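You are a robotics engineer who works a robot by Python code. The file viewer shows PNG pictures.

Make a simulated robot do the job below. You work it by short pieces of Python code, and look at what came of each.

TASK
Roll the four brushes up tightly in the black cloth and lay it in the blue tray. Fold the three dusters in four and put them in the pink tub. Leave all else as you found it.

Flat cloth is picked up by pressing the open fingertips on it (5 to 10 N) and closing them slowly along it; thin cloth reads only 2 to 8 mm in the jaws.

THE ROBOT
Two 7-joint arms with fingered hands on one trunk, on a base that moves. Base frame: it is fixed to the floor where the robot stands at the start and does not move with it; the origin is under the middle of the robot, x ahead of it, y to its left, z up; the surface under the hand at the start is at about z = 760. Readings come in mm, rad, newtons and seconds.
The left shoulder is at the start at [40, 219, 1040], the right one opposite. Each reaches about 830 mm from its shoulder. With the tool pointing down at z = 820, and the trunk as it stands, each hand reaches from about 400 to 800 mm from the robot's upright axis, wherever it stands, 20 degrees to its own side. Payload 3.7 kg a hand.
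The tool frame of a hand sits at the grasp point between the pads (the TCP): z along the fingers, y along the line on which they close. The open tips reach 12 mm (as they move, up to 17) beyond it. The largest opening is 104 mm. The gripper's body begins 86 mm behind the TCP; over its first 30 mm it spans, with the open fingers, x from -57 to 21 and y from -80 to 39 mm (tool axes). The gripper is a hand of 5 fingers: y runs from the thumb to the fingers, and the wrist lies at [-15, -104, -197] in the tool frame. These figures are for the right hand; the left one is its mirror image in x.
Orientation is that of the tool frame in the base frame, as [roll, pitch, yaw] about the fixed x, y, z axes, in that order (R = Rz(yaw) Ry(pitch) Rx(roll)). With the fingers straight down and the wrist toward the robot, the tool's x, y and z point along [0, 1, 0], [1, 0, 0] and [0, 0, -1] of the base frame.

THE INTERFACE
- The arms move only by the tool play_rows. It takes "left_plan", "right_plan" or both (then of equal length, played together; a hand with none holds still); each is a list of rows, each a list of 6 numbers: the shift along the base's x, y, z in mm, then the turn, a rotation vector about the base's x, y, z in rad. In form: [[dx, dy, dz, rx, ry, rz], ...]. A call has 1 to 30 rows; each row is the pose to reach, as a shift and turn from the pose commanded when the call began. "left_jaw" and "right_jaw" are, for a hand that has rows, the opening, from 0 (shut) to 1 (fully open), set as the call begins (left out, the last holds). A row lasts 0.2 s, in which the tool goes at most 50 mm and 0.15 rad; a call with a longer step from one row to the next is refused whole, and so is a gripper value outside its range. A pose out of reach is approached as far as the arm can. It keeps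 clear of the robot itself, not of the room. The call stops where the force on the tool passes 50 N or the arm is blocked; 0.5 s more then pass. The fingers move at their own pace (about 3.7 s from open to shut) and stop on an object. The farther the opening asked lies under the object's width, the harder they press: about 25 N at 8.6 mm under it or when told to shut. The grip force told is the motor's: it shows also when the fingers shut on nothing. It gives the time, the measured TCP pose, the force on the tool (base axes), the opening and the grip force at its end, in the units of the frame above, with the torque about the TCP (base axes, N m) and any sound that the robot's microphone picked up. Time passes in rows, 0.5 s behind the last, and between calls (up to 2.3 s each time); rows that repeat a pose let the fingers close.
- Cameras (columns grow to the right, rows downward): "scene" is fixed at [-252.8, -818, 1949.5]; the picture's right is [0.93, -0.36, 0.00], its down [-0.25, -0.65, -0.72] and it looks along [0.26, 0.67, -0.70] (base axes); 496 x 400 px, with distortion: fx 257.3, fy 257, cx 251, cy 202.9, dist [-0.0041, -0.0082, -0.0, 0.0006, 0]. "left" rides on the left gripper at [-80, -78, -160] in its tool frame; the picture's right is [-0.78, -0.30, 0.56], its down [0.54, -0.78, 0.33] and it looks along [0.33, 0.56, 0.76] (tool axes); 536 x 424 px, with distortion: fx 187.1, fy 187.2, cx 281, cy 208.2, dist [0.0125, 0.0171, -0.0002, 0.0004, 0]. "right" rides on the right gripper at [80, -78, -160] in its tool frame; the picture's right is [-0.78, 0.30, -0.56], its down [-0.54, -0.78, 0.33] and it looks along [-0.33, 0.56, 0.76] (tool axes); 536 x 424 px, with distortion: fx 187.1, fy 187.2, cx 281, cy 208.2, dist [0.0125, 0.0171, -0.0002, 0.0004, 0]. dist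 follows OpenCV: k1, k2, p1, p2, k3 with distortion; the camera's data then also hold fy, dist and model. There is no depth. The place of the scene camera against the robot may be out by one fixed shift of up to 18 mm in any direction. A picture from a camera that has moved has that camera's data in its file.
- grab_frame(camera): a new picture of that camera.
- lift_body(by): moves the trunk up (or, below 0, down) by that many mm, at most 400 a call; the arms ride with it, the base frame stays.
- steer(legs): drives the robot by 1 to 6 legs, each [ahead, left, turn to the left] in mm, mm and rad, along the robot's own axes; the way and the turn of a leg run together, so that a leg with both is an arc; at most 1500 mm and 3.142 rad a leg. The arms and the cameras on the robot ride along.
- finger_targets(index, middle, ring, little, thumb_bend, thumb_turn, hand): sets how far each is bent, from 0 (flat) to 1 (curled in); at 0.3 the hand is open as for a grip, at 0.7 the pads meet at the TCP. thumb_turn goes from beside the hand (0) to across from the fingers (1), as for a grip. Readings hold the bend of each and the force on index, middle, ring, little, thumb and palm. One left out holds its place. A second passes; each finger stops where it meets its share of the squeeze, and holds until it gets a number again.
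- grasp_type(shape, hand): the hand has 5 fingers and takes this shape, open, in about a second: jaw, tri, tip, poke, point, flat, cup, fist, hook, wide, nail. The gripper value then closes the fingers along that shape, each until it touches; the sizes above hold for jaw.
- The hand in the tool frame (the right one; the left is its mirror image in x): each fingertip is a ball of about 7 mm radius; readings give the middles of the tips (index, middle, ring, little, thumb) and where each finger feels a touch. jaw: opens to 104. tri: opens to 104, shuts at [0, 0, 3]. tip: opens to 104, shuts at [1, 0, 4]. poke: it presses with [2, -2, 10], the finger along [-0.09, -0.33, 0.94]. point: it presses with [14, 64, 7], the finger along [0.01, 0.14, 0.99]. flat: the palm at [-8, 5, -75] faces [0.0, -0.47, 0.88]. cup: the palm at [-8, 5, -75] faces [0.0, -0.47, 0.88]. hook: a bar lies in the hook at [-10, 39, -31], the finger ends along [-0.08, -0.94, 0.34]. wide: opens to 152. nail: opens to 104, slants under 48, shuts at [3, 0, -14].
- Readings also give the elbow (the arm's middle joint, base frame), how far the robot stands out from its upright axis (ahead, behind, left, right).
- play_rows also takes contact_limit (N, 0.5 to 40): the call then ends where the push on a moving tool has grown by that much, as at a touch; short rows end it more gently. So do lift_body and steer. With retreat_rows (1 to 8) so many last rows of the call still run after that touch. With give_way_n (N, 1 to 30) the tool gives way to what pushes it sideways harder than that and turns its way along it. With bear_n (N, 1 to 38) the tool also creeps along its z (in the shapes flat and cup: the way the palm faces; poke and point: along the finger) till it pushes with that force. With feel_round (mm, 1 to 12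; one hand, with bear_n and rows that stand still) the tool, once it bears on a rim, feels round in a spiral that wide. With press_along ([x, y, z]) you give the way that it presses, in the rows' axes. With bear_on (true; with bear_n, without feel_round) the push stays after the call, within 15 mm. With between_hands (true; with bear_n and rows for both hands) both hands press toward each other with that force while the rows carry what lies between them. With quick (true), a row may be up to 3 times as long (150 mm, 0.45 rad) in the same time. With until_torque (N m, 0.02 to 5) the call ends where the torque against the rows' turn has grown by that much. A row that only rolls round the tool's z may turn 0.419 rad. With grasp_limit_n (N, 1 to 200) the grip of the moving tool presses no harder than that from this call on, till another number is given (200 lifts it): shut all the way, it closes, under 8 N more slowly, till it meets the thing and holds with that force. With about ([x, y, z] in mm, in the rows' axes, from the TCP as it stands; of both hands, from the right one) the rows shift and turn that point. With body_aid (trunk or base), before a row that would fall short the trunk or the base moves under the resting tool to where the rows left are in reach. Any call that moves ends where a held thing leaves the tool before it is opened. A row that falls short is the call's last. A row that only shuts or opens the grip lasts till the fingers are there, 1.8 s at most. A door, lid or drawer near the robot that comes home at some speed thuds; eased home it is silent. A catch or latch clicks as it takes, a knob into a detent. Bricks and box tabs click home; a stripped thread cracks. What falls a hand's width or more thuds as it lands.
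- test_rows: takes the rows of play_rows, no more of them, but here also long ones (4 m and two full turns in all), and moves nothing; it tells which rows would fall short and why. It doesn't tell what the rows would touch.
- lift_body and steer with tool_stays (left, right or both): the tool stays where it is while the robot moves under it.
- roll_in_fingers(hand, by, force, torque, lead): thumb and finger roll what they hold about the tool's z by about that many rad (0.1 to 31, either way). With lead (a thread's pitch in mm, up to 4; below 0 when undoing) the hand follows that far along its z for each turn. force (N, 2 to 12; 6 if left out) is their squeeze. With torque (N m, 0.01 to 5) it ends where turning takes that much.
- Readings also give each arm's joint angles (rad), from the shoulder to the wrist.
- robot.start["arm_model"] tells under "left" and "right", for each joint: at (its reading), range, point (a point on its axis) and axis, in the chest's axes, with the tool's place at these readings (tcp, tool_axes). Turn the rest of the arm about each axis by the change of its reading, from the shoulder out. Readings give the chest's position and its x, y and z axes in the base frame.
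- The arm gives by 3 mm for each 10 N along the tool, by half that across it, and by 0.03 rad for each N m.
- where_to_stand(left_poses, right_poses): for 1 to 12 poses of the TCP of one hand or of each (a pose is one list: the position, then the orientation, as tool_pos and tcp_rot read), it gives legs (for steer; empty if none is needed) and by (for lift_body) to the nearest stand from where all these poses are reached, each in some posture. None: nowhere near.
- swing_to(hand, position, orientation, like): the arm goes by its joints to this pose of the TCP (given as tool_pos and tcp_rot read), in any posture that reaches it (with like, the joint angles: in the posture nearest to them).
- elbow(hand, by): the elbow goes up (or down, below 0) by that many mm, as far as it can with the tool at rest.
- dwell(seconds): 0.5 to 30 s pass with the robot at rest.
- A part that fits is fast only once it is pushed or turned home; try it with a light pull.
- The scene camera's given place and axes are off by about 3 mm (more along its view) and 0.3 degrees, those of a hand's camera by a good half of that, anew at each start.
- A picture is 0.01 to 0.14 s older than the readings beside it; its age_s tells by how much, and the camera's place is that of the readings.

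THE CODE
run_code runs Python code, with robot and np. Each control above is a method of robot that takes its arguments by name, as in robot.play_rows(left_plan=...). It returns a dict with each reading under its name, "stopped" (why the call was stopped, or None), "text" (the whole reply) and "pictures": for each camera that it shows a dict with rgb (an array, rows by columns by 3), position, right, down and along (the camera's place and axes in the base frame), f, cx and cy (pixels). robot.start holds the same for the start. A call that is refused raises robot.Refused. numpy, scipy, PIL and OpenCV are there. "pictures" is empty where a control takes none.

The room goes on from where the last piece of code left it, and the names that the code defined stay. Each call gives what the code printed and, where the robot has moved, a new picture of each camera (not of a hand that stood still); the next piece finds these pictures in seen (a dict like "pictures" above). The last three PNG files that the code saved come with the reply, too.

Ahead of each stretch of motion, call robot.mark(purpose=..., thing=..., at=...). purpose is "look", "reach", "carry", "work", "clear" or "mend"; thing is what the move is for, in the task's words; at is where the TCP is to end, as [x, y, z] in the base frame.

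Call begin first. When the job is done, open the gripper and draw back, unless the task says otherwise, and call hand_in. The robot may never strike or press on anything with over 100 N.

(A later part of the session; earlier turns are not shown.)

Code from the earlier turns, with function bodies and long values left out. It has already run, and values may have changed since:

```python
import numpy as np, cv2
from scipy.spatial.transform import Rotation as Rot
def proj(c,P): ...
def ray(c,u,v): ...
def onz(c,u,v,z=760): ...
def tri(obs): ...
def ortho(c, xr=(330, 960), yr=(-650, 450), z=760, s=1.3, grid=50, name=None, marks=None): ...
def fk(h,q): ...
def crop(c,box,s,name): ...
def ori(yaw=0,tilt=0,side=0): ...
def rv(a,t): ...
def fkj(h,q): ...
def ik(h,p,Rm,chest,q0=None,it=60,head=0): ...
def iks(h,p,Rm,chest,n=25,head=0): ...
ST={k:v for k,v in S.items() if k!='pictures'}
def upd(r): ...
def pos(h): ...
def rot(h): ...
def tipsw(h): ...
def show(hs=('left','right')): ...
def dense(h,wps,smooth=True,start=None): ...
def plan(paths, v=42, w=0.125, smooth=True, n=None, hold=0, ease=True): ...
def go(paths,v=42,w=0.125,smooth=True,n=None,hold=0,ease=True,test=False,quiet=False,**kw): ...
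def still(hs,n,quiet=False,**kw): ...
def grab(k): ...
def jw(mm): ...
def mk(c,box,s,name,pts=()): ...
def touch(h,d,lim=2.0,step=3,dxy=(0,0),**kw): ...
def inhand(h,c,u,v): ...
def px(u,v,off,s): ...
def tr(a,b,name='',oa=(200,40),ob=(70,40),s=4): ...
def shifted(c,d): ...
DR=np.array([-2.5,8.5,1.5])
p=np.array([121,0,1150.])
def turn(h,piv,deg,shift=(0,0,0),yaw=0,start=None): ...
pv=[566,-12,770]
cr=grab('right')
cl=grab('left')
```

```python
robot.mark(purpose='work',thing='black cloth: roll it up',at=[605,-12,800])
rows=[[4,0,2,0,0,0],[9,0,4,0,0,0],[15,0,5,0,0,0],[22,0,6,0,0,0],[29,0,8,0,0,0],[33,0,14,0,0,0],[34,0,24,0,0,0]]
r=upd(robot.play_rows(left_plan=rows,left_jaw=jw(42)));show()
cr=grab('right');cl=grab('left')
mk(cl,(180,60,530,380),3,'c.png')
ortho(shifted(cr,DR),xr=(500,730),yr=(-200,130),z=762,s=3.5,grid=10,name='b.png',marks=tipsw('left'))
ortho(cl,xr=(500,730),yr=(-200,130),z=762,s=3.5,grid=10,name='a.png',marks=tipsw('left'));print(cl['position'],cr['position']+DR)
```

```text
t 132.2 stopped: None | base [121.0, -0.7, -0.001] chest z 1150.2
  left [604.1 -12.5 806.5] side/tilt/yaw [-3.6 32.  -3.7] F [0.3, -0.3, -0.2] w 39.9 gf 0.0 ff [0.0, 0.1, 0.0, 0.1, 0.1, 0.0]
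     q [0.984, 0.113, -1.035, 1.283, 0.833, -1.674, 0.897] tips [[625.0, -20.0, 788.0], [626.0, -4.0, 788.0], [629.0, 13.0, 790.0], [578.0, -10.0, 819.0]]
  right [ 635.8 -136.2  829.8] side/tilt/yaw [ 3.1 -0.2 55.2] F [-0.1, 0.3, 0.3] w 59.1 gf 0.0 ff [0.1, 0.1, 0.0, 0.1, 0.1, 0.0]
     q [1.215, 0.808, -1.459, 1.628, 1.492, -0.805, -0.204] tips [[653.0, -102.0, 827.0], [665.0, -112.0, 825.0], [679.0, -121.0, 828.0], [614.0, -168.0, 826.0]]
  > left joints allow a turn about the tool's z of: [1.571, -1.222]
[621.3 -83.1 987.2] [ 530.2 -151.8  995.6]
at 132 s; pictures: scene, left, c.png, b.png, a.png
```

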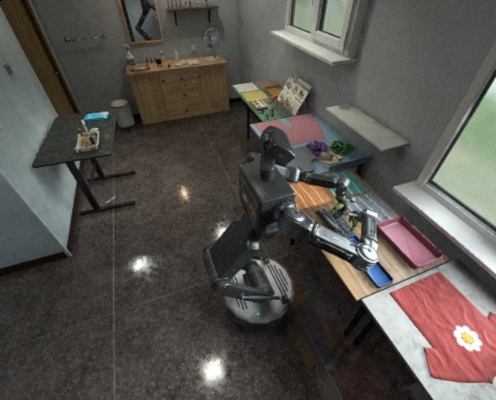

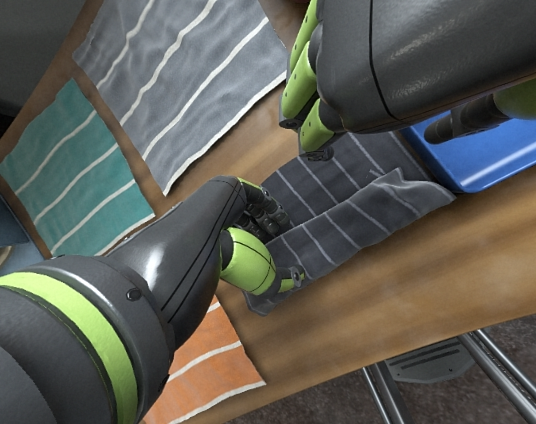

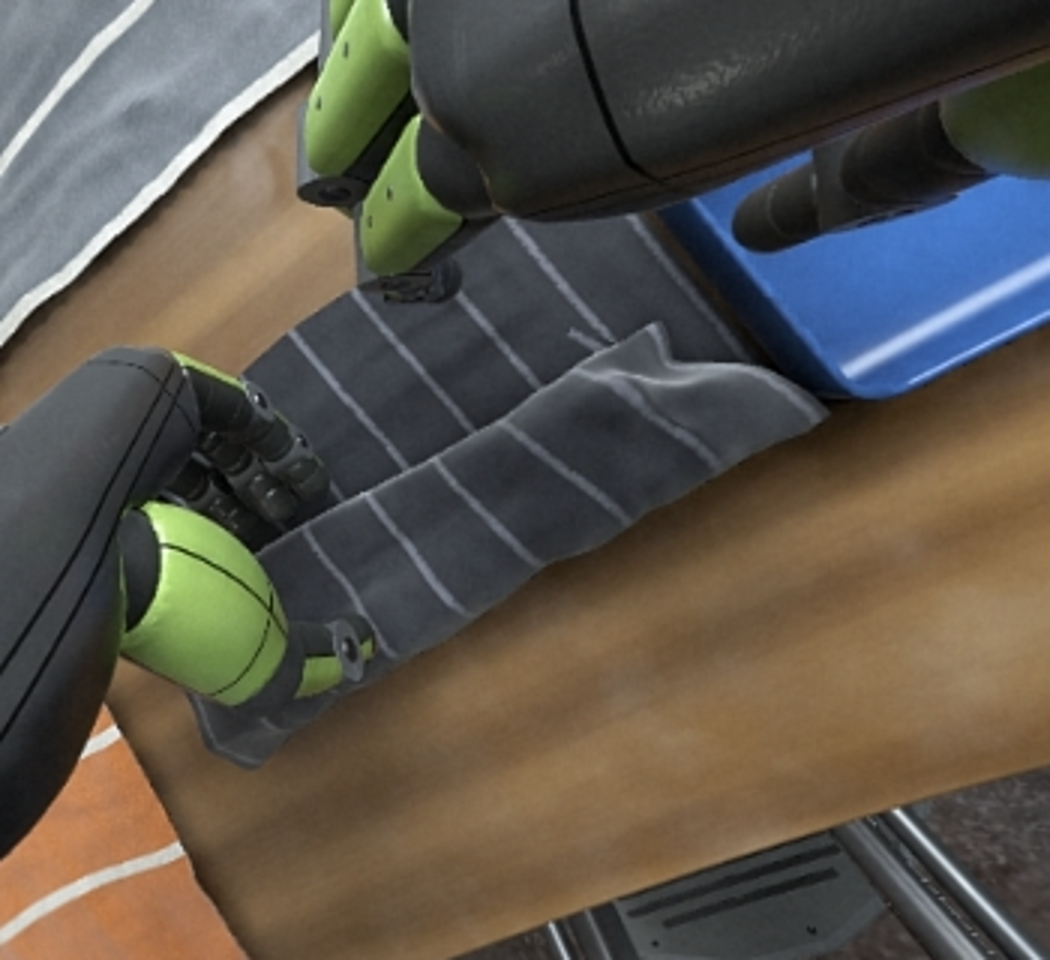

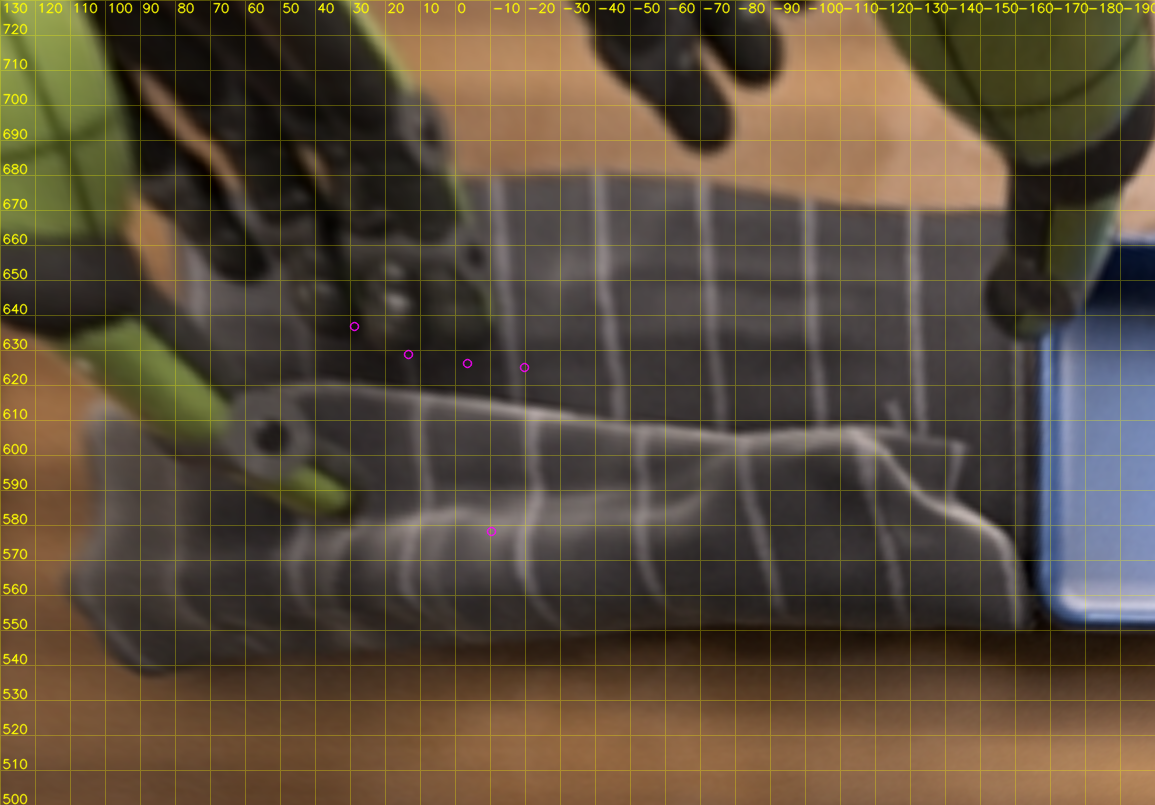

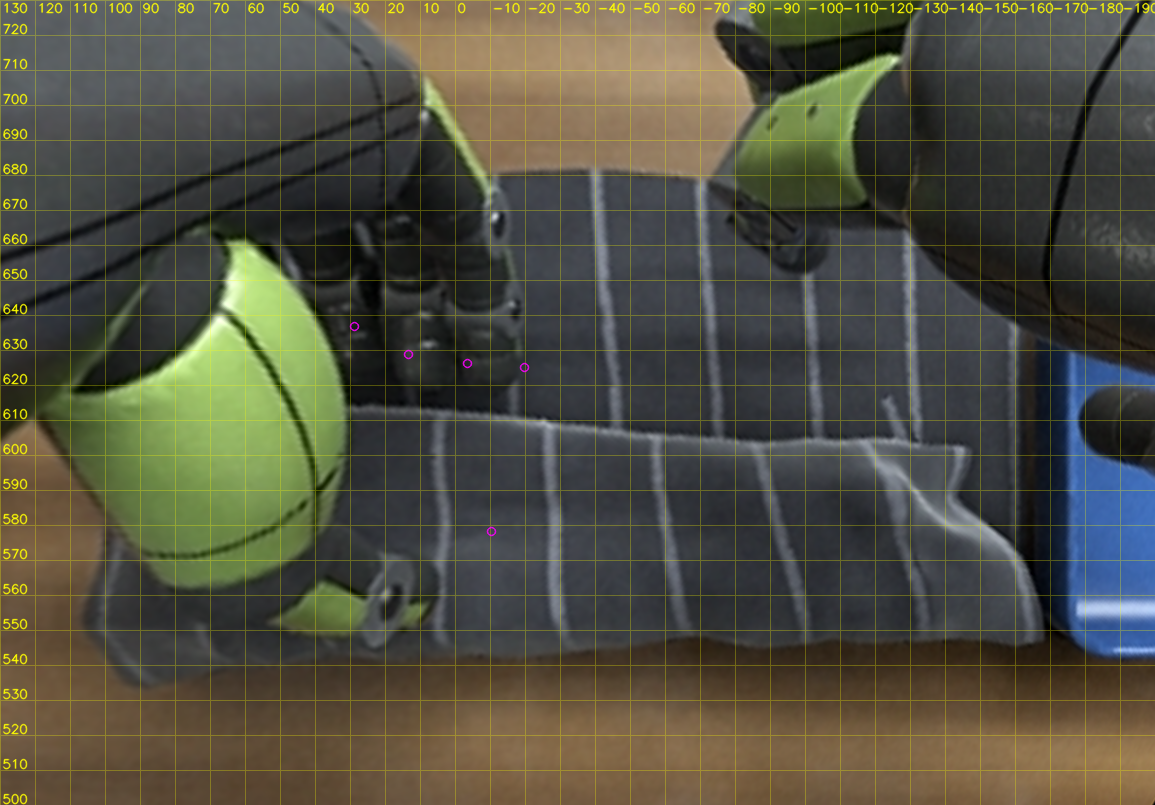

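```python
robot.mark(purpose='reach',thing='black cloth: front of the roll and far end',at=[573,-27,773])
r=go({'left':[([590,-20,806],ori(-2,16,-3)),([575,-27,790],ori(-1,1,-3))]},v=12,w=.08,left_jaw=jw(80),quiet=True)
r=go({'left':[([574,-27,782],None),([573.5,-27,774.5],None)],'right':[([672,-70,815],ori(82,0,0)),([671,-36,785],ori(90,0,0))]},v=20,w=.1)
cr=grab('right');cl=grab('left')
ortho(shifted(cr,DR),xr=(500,730),yr=(-200,130),z=762,s=3.5,grid=10,name='b.png',marks=list(tipsw('right')+DR)+list(tipsw('left')));
```

```text
t 136.5 stopped: None | base [121.0, -0.7, -0.001] chest z 1149.8
  left [573.5 -26.8 774.5] side/tilt/yaw [-2.9  0.8 -1.3] F [-0.1, -0.2, 0.0] w 82.5 gf 0.2 ff [0.0, 0.1, 0.1, 0.0, 0.0, 0.1]
     q [0.791, 0.253, -1.278, 1.778, 0.237, -1.529, 1.293] tips [[621.0, -33.0, 770.0], [622.0, -18.0, 769.0], [622.0, -0.0, 772.0], [526.0, -25.0, 772.0]]
  right [671.4 -34.8 785.4] side/tilt/yaw [ 0.2  0.3 89.6] F [-0.2, 0.1, 0.4] w 59.1 gf 0.1 ff [0.1, 0.1, 0.0, 0.1, 0.0, 0.0]
     q [1.183, 0.333, -1.401, 1.019, 1.801, -1.047, -1.08] tips [[666.0, 3.0, 782.0], [682.0, 2.0, 781.0], [698.0, 2.0, 785.0], [671.0, -73.0, 782.0]]
  > left joints allow a turn about the tool's z of: [2.967, -1.745]
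  > right joints allow a turn about the tool's z of: [3.316, -0.524]
at 137 s; pictures: scene, right, left, b.png
```

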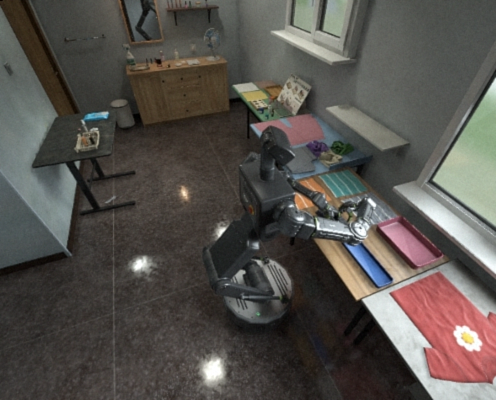

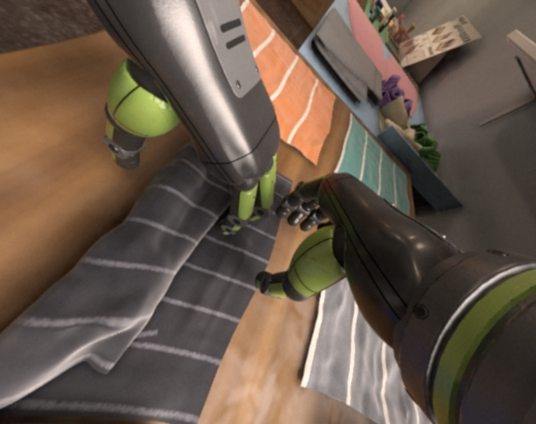

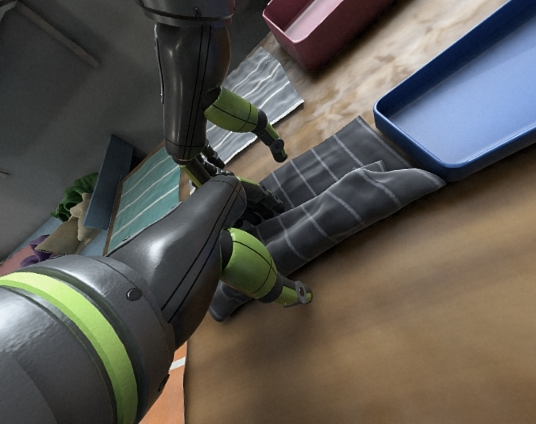

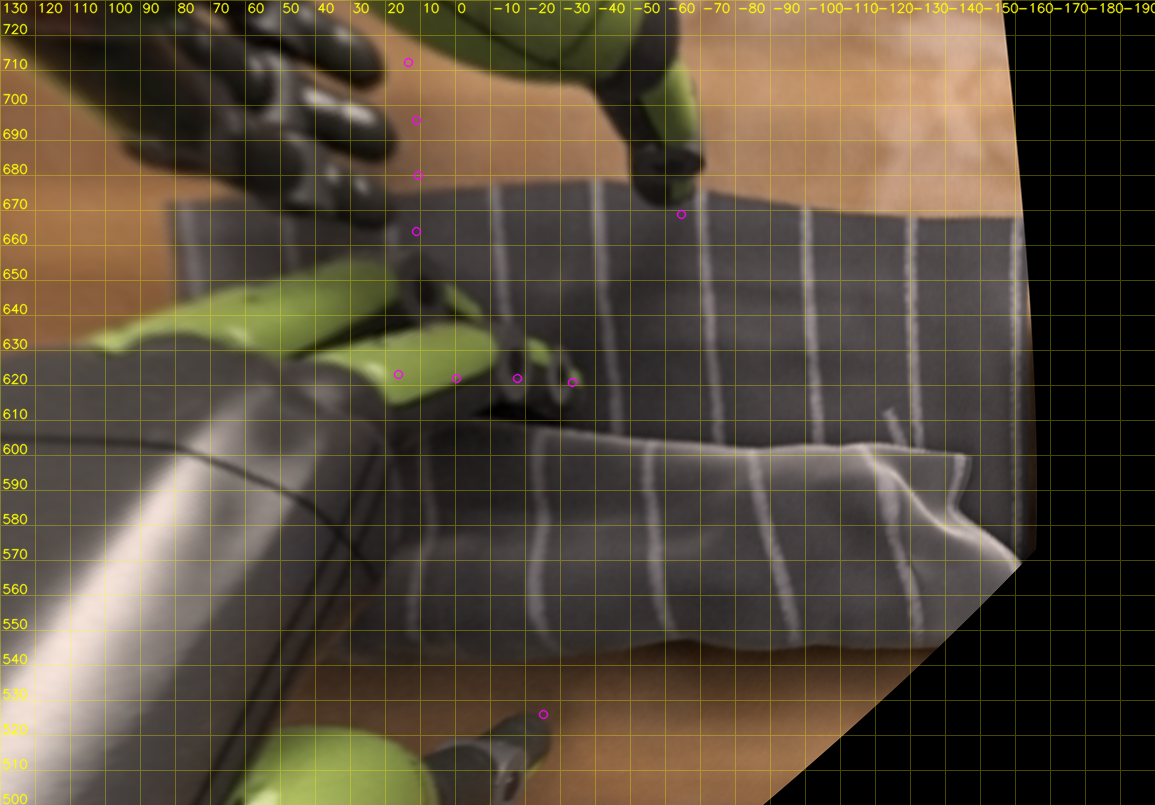

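```python
robot.mark(purpose='work',thing='black cloth: draw the wrap tight',at=[540,-27,773])
r=go({'right':[([664.5,-36,772],ori(90,0,0))]},v=8,quiet=True)
still(('right',),5,bear_n=6,bear_on=True)
rows=[[-x,0,-.8,0,0,0] for x in (3,7,11,15,19,23,27)]
r=upd(robot.play_rows(left_plan=rows,contact_limit=2.5));show()
cr=grab('right');cl=grab('left')
mk(cl,(180,60,530,380),3,'c.png')
ortho(shifted(cr,DR),xr=(500,730),yr=(-200,130),z=762,s=3.5,grid=10,name='b.png',marks=list(tipsw('right')+DR)+list(tipsw('left')));
```

```text
t 138.9 stopped: None | base [121.0, -0.7, -0.001] chest z 1150.0
  right [664.5 -35.6 767. ] side/tilt/yaw [ 0.   0.1 90.1] F [-0.7, -0.1, 6.3] w 59.7 gf 0.0 ff [0.0, 0.0, 0.0, 0.0, 0.2, 0.1]
     q [1.143, 0.337, -1.396, 1.019, 1.789, -1.025, -1.107] tips [[659.0, 2.0, 764.0], [675.0, 1.0, 763.0], [691.0, 2.0, 767.0], [665.0, -75.0, 764.0]]
  > right joints allow a turn about the tool's z of: [1.571, -0.524]
t 140.7 stopped: None | base [121.1, -0.7, -0.001] chest z 1150.5
  left [546.6 -26.7 774. ] side/tilt/yaw [-2.8  0.7 -1.3] F [0.6, 0.0, 0.3] w 82.7 gf 0.0 ff [0.1, 0.0, 0.0, 0.2, 0.0, 0.0]
     q [0.763, 0.267, -1.309, 1.859, 0.206, -1.58, 1.339] tips [[594.0, -33.0, 770.0], [595.0, -18.0, 769.0], [595.0, -0.0, 772.0], [499.0, -25.0, 771.0]]
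  right [664.5 -36.2 767.2] side/tilt/yaw [ 0.  -0.  90.1] F [-0.7, -0.9, 6.3] w 60.0 gf 0.0 ff [0.0, 0.1, 0.0, 0.0, 0.1, 0.1]
     q [1.143, 0.337, -1.395, 1.018, 1.791, -1.025, -1.11] tips [[659.0, 1.0, 764.0], [675.0, 1.0, 763.0], [691.0, 1.0, 767.0], [665.0, -74.0, 765.0]]
  > left joints allow a turn about the tool's z of: [3.316, -0.698]
at 141 s; pictures: scene, right, left, c.png, b.png
```

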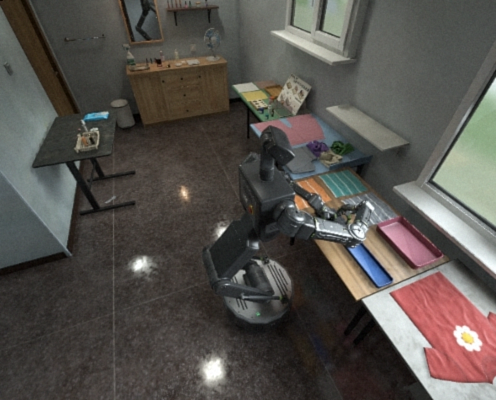

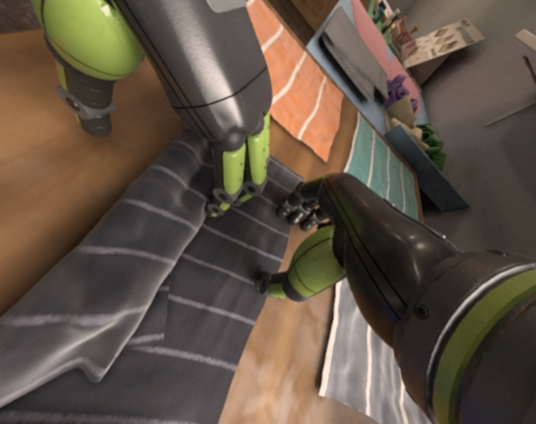

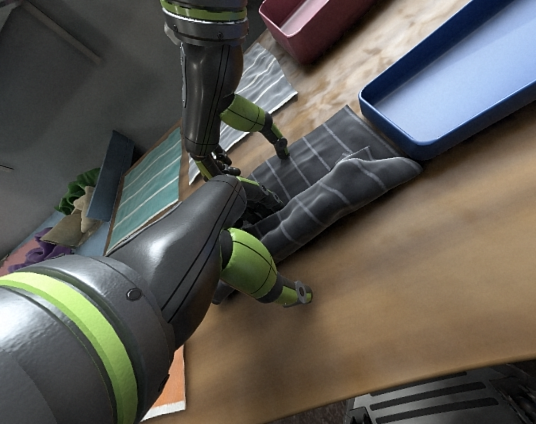

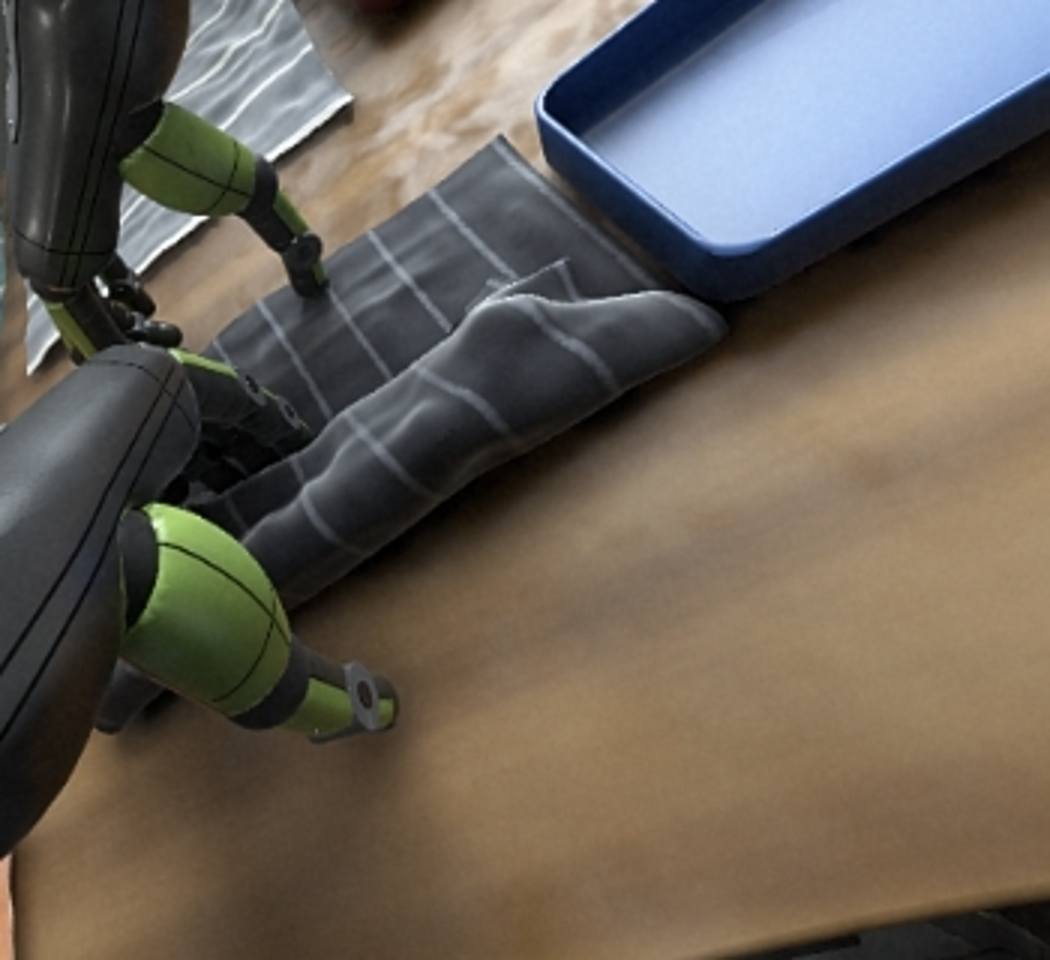

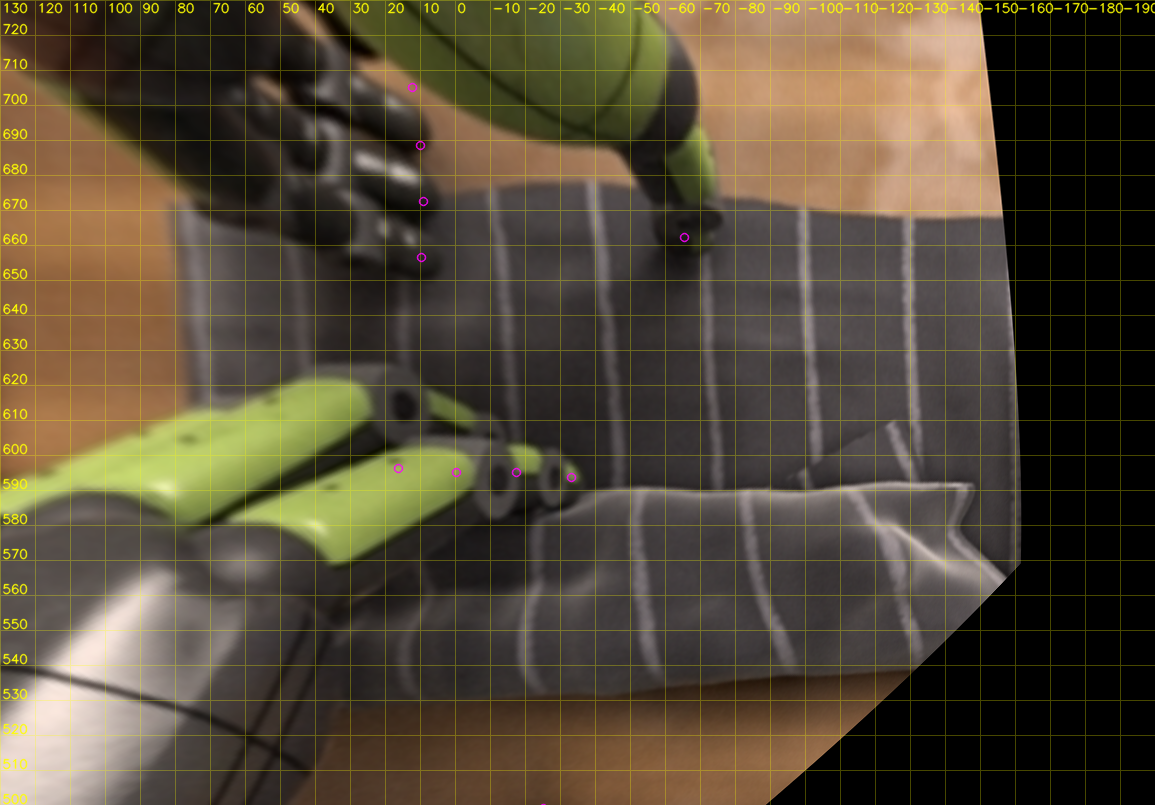

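```python
rows=[[-x,0,0,0,0,0] for x in (3,6,9,12,15,18)]
r=upd(robot.play_rows(left_plan=rows,contact_limit=2.0));show()
cr=grab('right');cl=grab('left')
mk(cl,(180,60,530,380),3,'c.png');mk(cr,(0,90,330,424),3,'d.png')
ortho(shifted(cr,DR),xr=(480,700),yr=(-200,130),z=762,s=3.5,grid=10,name='b.png',marks=list(tipsw('right')+DR)+list(tipsw('left')));
```

```text
t 142.4 stopped: None | base [121.1, -0.7, -0.001] chest z 1150.4
  left [528.1 -26.5 774.5] side/tilt/yaw [-2.9  0.7 -1.3] F [0.6, -0.3, 0.8] w 82.3 gf 0.1 ff [0.0, 0.0, 0.0, 0.1, 0.0, 0.0]
     q [0.737, 0.274, -1.323, 1.915, 0.178, -1.621, 1.36] tips [[576.0, -33.0, 770.0], [576.0, -17.0, 769.0], [576.0, -0.0, 772.0], [480.0, -25.0, 772.0]]
  right [664.5 -35.8 767.2] side/tilt/yaw [-0.  -0.1 90.1] F [-0.5, -0.6, 6.3] w 59.5 gf 0.0 ff [0.1, 0.0, 0.0, 0.0, 0.0, 0.1]
     q [1.143, 0.337, -1.395, 1.018, 1.791, -1.023, -1.112] tips [[659.0, 2.0, 764.0], [675.0, 1.0, 763.0], [691.0, 2.0, 767.0], [665.0, -74.0, 765.0]]
  > left joints allow a turn about the tool's z of: [4.189, -0.524]
at 143 s; pictures: scene, left, c.png, d.png, b.png
```

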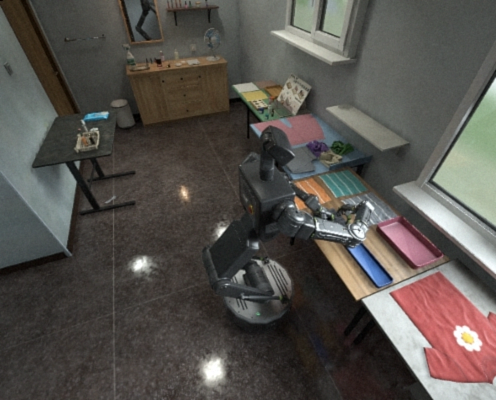

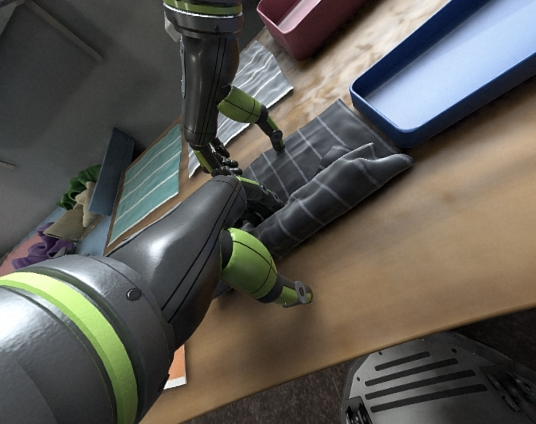

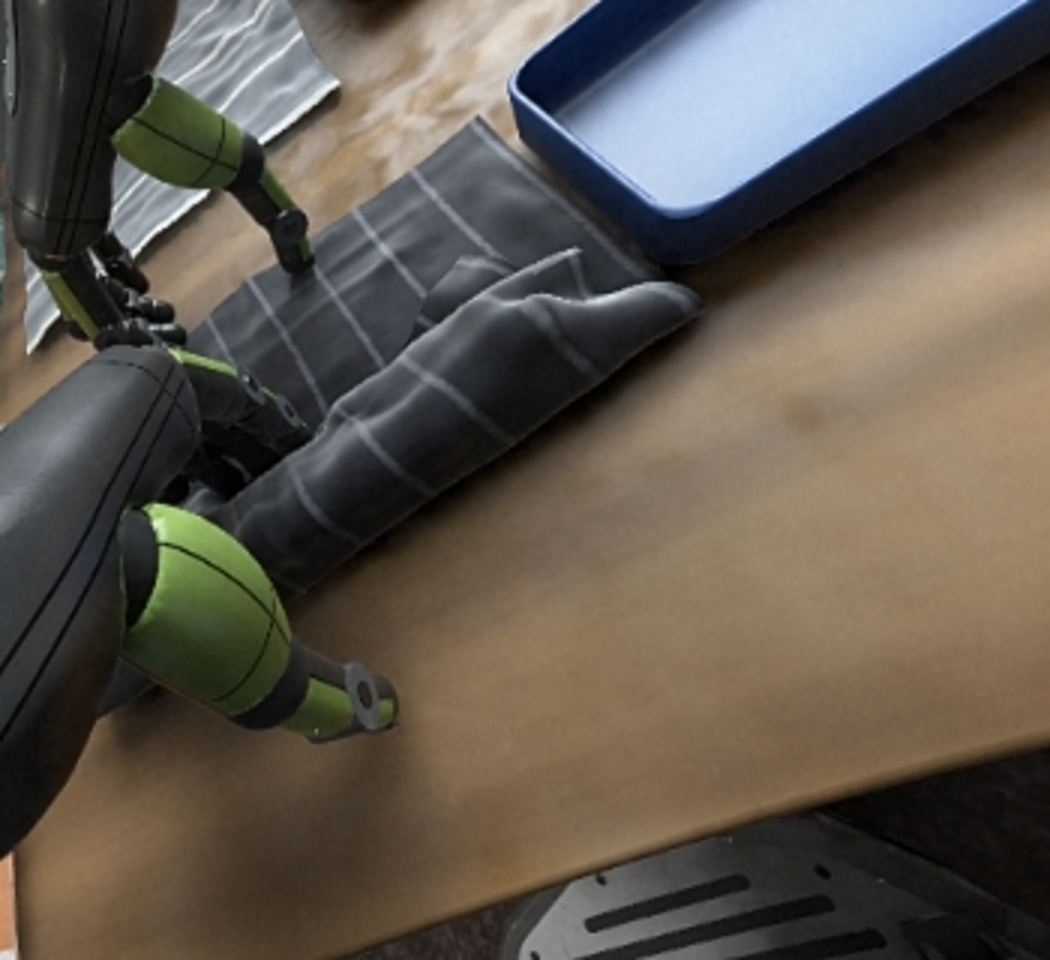

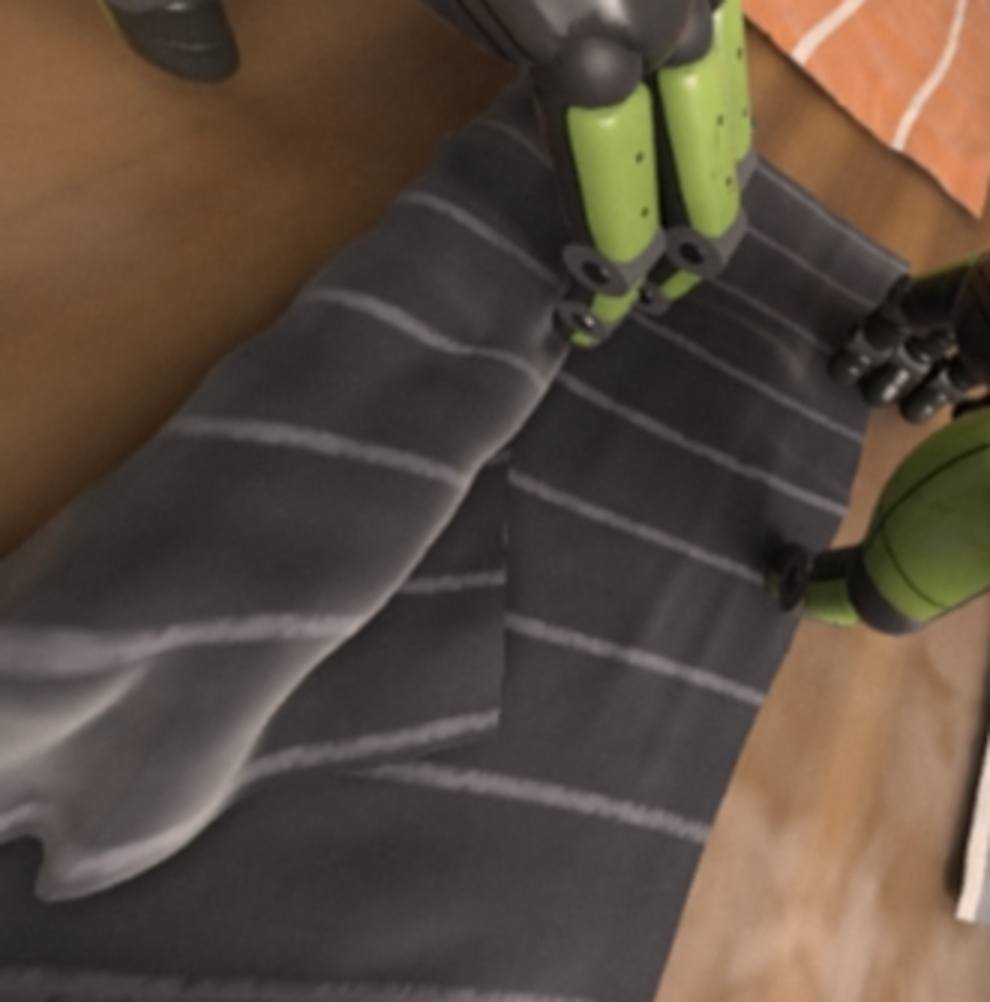

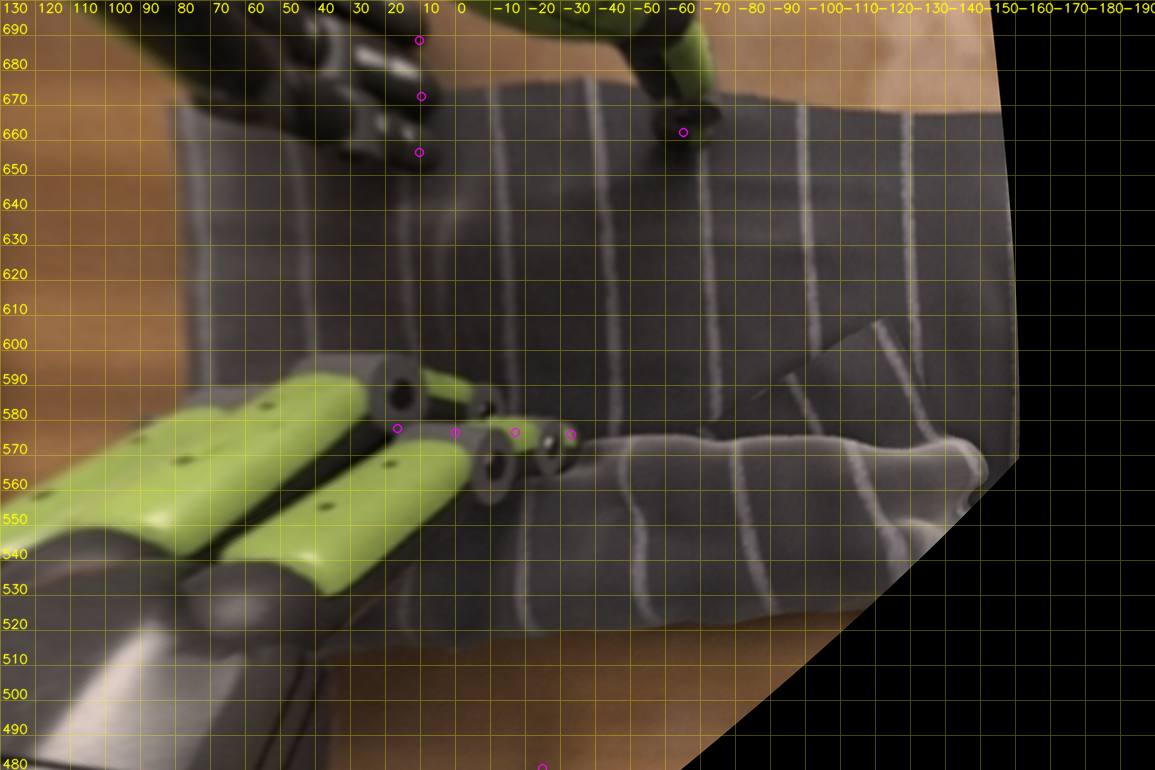

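```python
pl=pos('left')
pn=plan({'left':[([553,-26.5,773.2],ori(-1,-2,-3))]},n=9,ease=False,hold=2)
r=upd(robot.play_rows(**pn,left_jaw=jw(28),grasp_limit_n=8));show();print(ST['left_fingertips'])
cr=grab('right');cl=grab('left')
mk(cl,(180,60,530,380),3,'c.png');mk(cr,(0,90,330,424),3,'d.png')
ortho(shifted(cr,DR),xr=(480,700),yr=(-200,130),z=762,s=3.5,grid=10,name='b.png',marks=list(tipsw('right')+DR)+list(tipsw('left')));
```

```text
t 144.9 stopped: None | base [121.0, -0.7, -0.001] chest z 1150.4
  left [552.7 -26.7 774.1] side/tilt/yaw [-2.7 -1.8 -0.7] F [-1.4, -0.1, 2.9] w 34.8 gf 8.1 ff [3.5, 0.1, 0.2, 0.1, 2.9, 0.0]
     q [0.752, 0.265, -1.316, 1.855, 0.15, -1.571, 1.347] tips [[577.0, -33.0, 772.0], [576.0, -16.0, 771.0], [574.0, 1.0, 773.0], [524.0, -28.0, 770.0]]
  right [664.1 -35.4 767.4] side/tilt/yaw [ 0.  -0.2 90.1] F [0.0, 0.2, 5.0] w 40.1 gf 0.8 ff [0.0, 0.0, 0.1, 0.1, 0.2, 0.0]
     q [1.141, 0.335, -1.393, 1.016, 1.792, -1.025, -1.114] tips [[658.0, -10.0, 763.0], [676.0, -10.0, 763.0], [691.0, -15.0, 767.0], [664.0, -64.0, 765.0]]
  > left joints allow a turn about the tool's z of: [3.316, -0.698]
[[-5.8, 24.1, 3.5], [11.1, 23.1, 3.4], [28.0, 21.0, 0.6], [43.8, 20.0, -12.0], [-1.2, -28.6, 3.6]]
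at 145 s; pictures: scene, right, left, c.png, d.png, b.png
```

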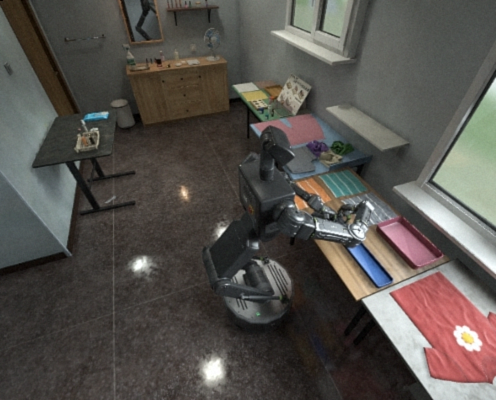

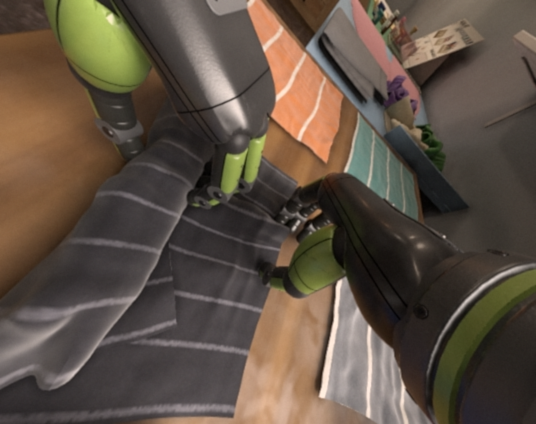

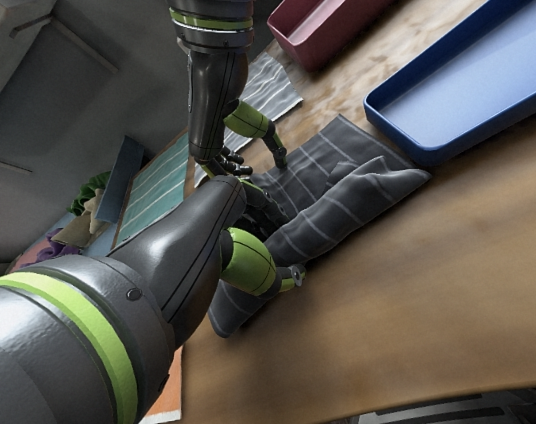

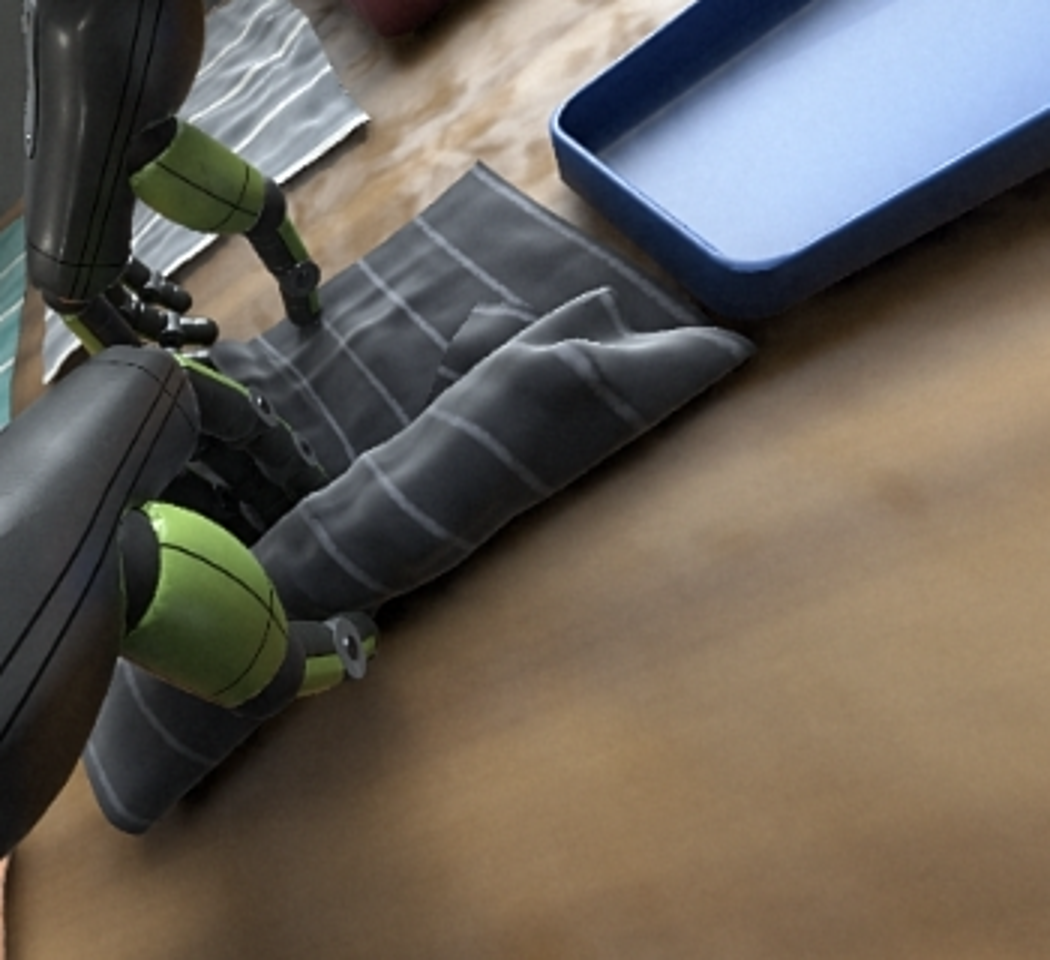

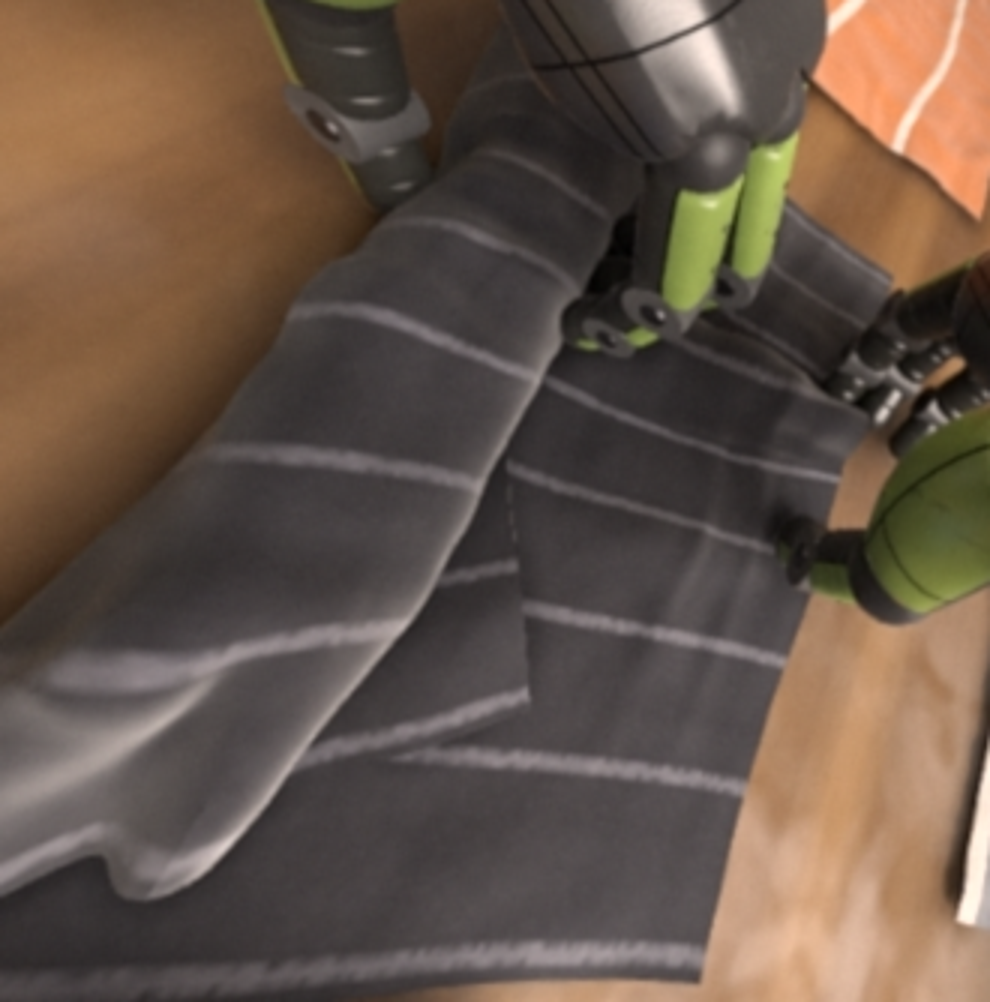

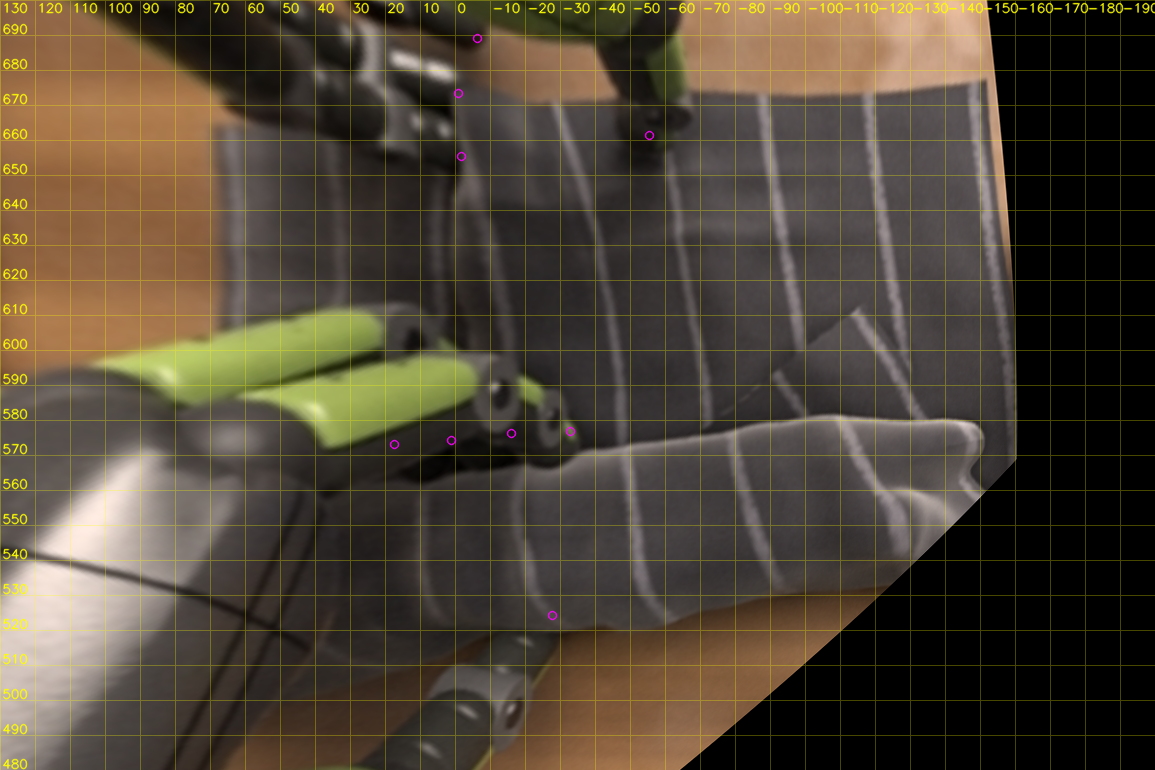

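```python
robot.mark(purpose='clear',thing='far end of the black cloth',at=[650,-140,830])
r=upd(robot.play_rows(right_plan=[[0,0,.5,0,0,0]]*3,right_jaw=jw(64)));show(('right',))
pr=pos('right')
r=go({'right':[(pr+[1,0,18],None),([668,-90,820],ori(75,0,0)),([650,-150,832],ori(55,0,3))]},v=25,quiet=True)
robot.mark(purpose='work',thing='black cloth: roll it up',at=[563,-27,790])
pv=[575,-27,770]
r=go({'left':[turn('left',pv,15,(0,0,0),-4),turn('left',pv,32,(1,0,0),-7),turn('left',pv,50,(3,0,.5),-8)]},v=8,w=.1)
cr=grab('right');cl=grab('left')
mk(cl,(180,60,530,380),3,'c.png');mk(cr,(0,40,400,424),3,'d.png')
ortho(cl,xr=(480,700),yr=(-200,130),z=762,s=3.5,grid=10,name='b.png',marks=list(tipsw('left')));
```

```text
t 146.8 stopped: None | base [121.0, -0.7, -0.001] chest z 1150.4
  right [664.2 -35.9 767.1] side/tilt/yaw [ 0.  -0.  90.1] F [-0.2, 0.2, 4.8] w 49.6 gf 3.2 ff [0.0, 0.0, 0.0, 0.0, 0.0, 0.0]
     q [1.143, 0.335, -1.395, 1.016, 1.791, -1.025, -1.112] tips [[659.0, -3.0, 763.0], [675.0, -4.0, 764.0], [691.0, -5.0, 767.0], [664.0, -64.0, 765.0]]
  > right joints allow a turn about the tool's z of: [3.316, -0.524]
t 150.8 stopped: stopped in row 11 (left hand): the held thing left the tool; the commanded pose is now the measured one | base [121.0, -0.7, -0.001] chest z 1150.4
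  left [567.1 -26.4 790.1] side/tilt/yaw [-3.5 47.7 -8.9] F [-1.5, 0.4, -0.1] w 28.9 gf 0.0 ff [0.0, 0.0, 0.1, 0.0, 0.1, 0.1]
     q [1.002, -0.012, -1.037, 1.025, 0.967, -1.772, 0.749] tips [[577.0, -35.0, 772.0], [579.0, -17.0, 772.0], [583.0, -1.0, 775.0], [551.0, -24.0, 806.0]]
  > left joints allow a turn about the tool's z of: [1.222, -0.524]
  > stopped in row 11 (left hand): the held thing left the tool; the commanded pose is now the measured one
at 151 s; pictures: scene, right, left, c.png, d.png, b.png
```

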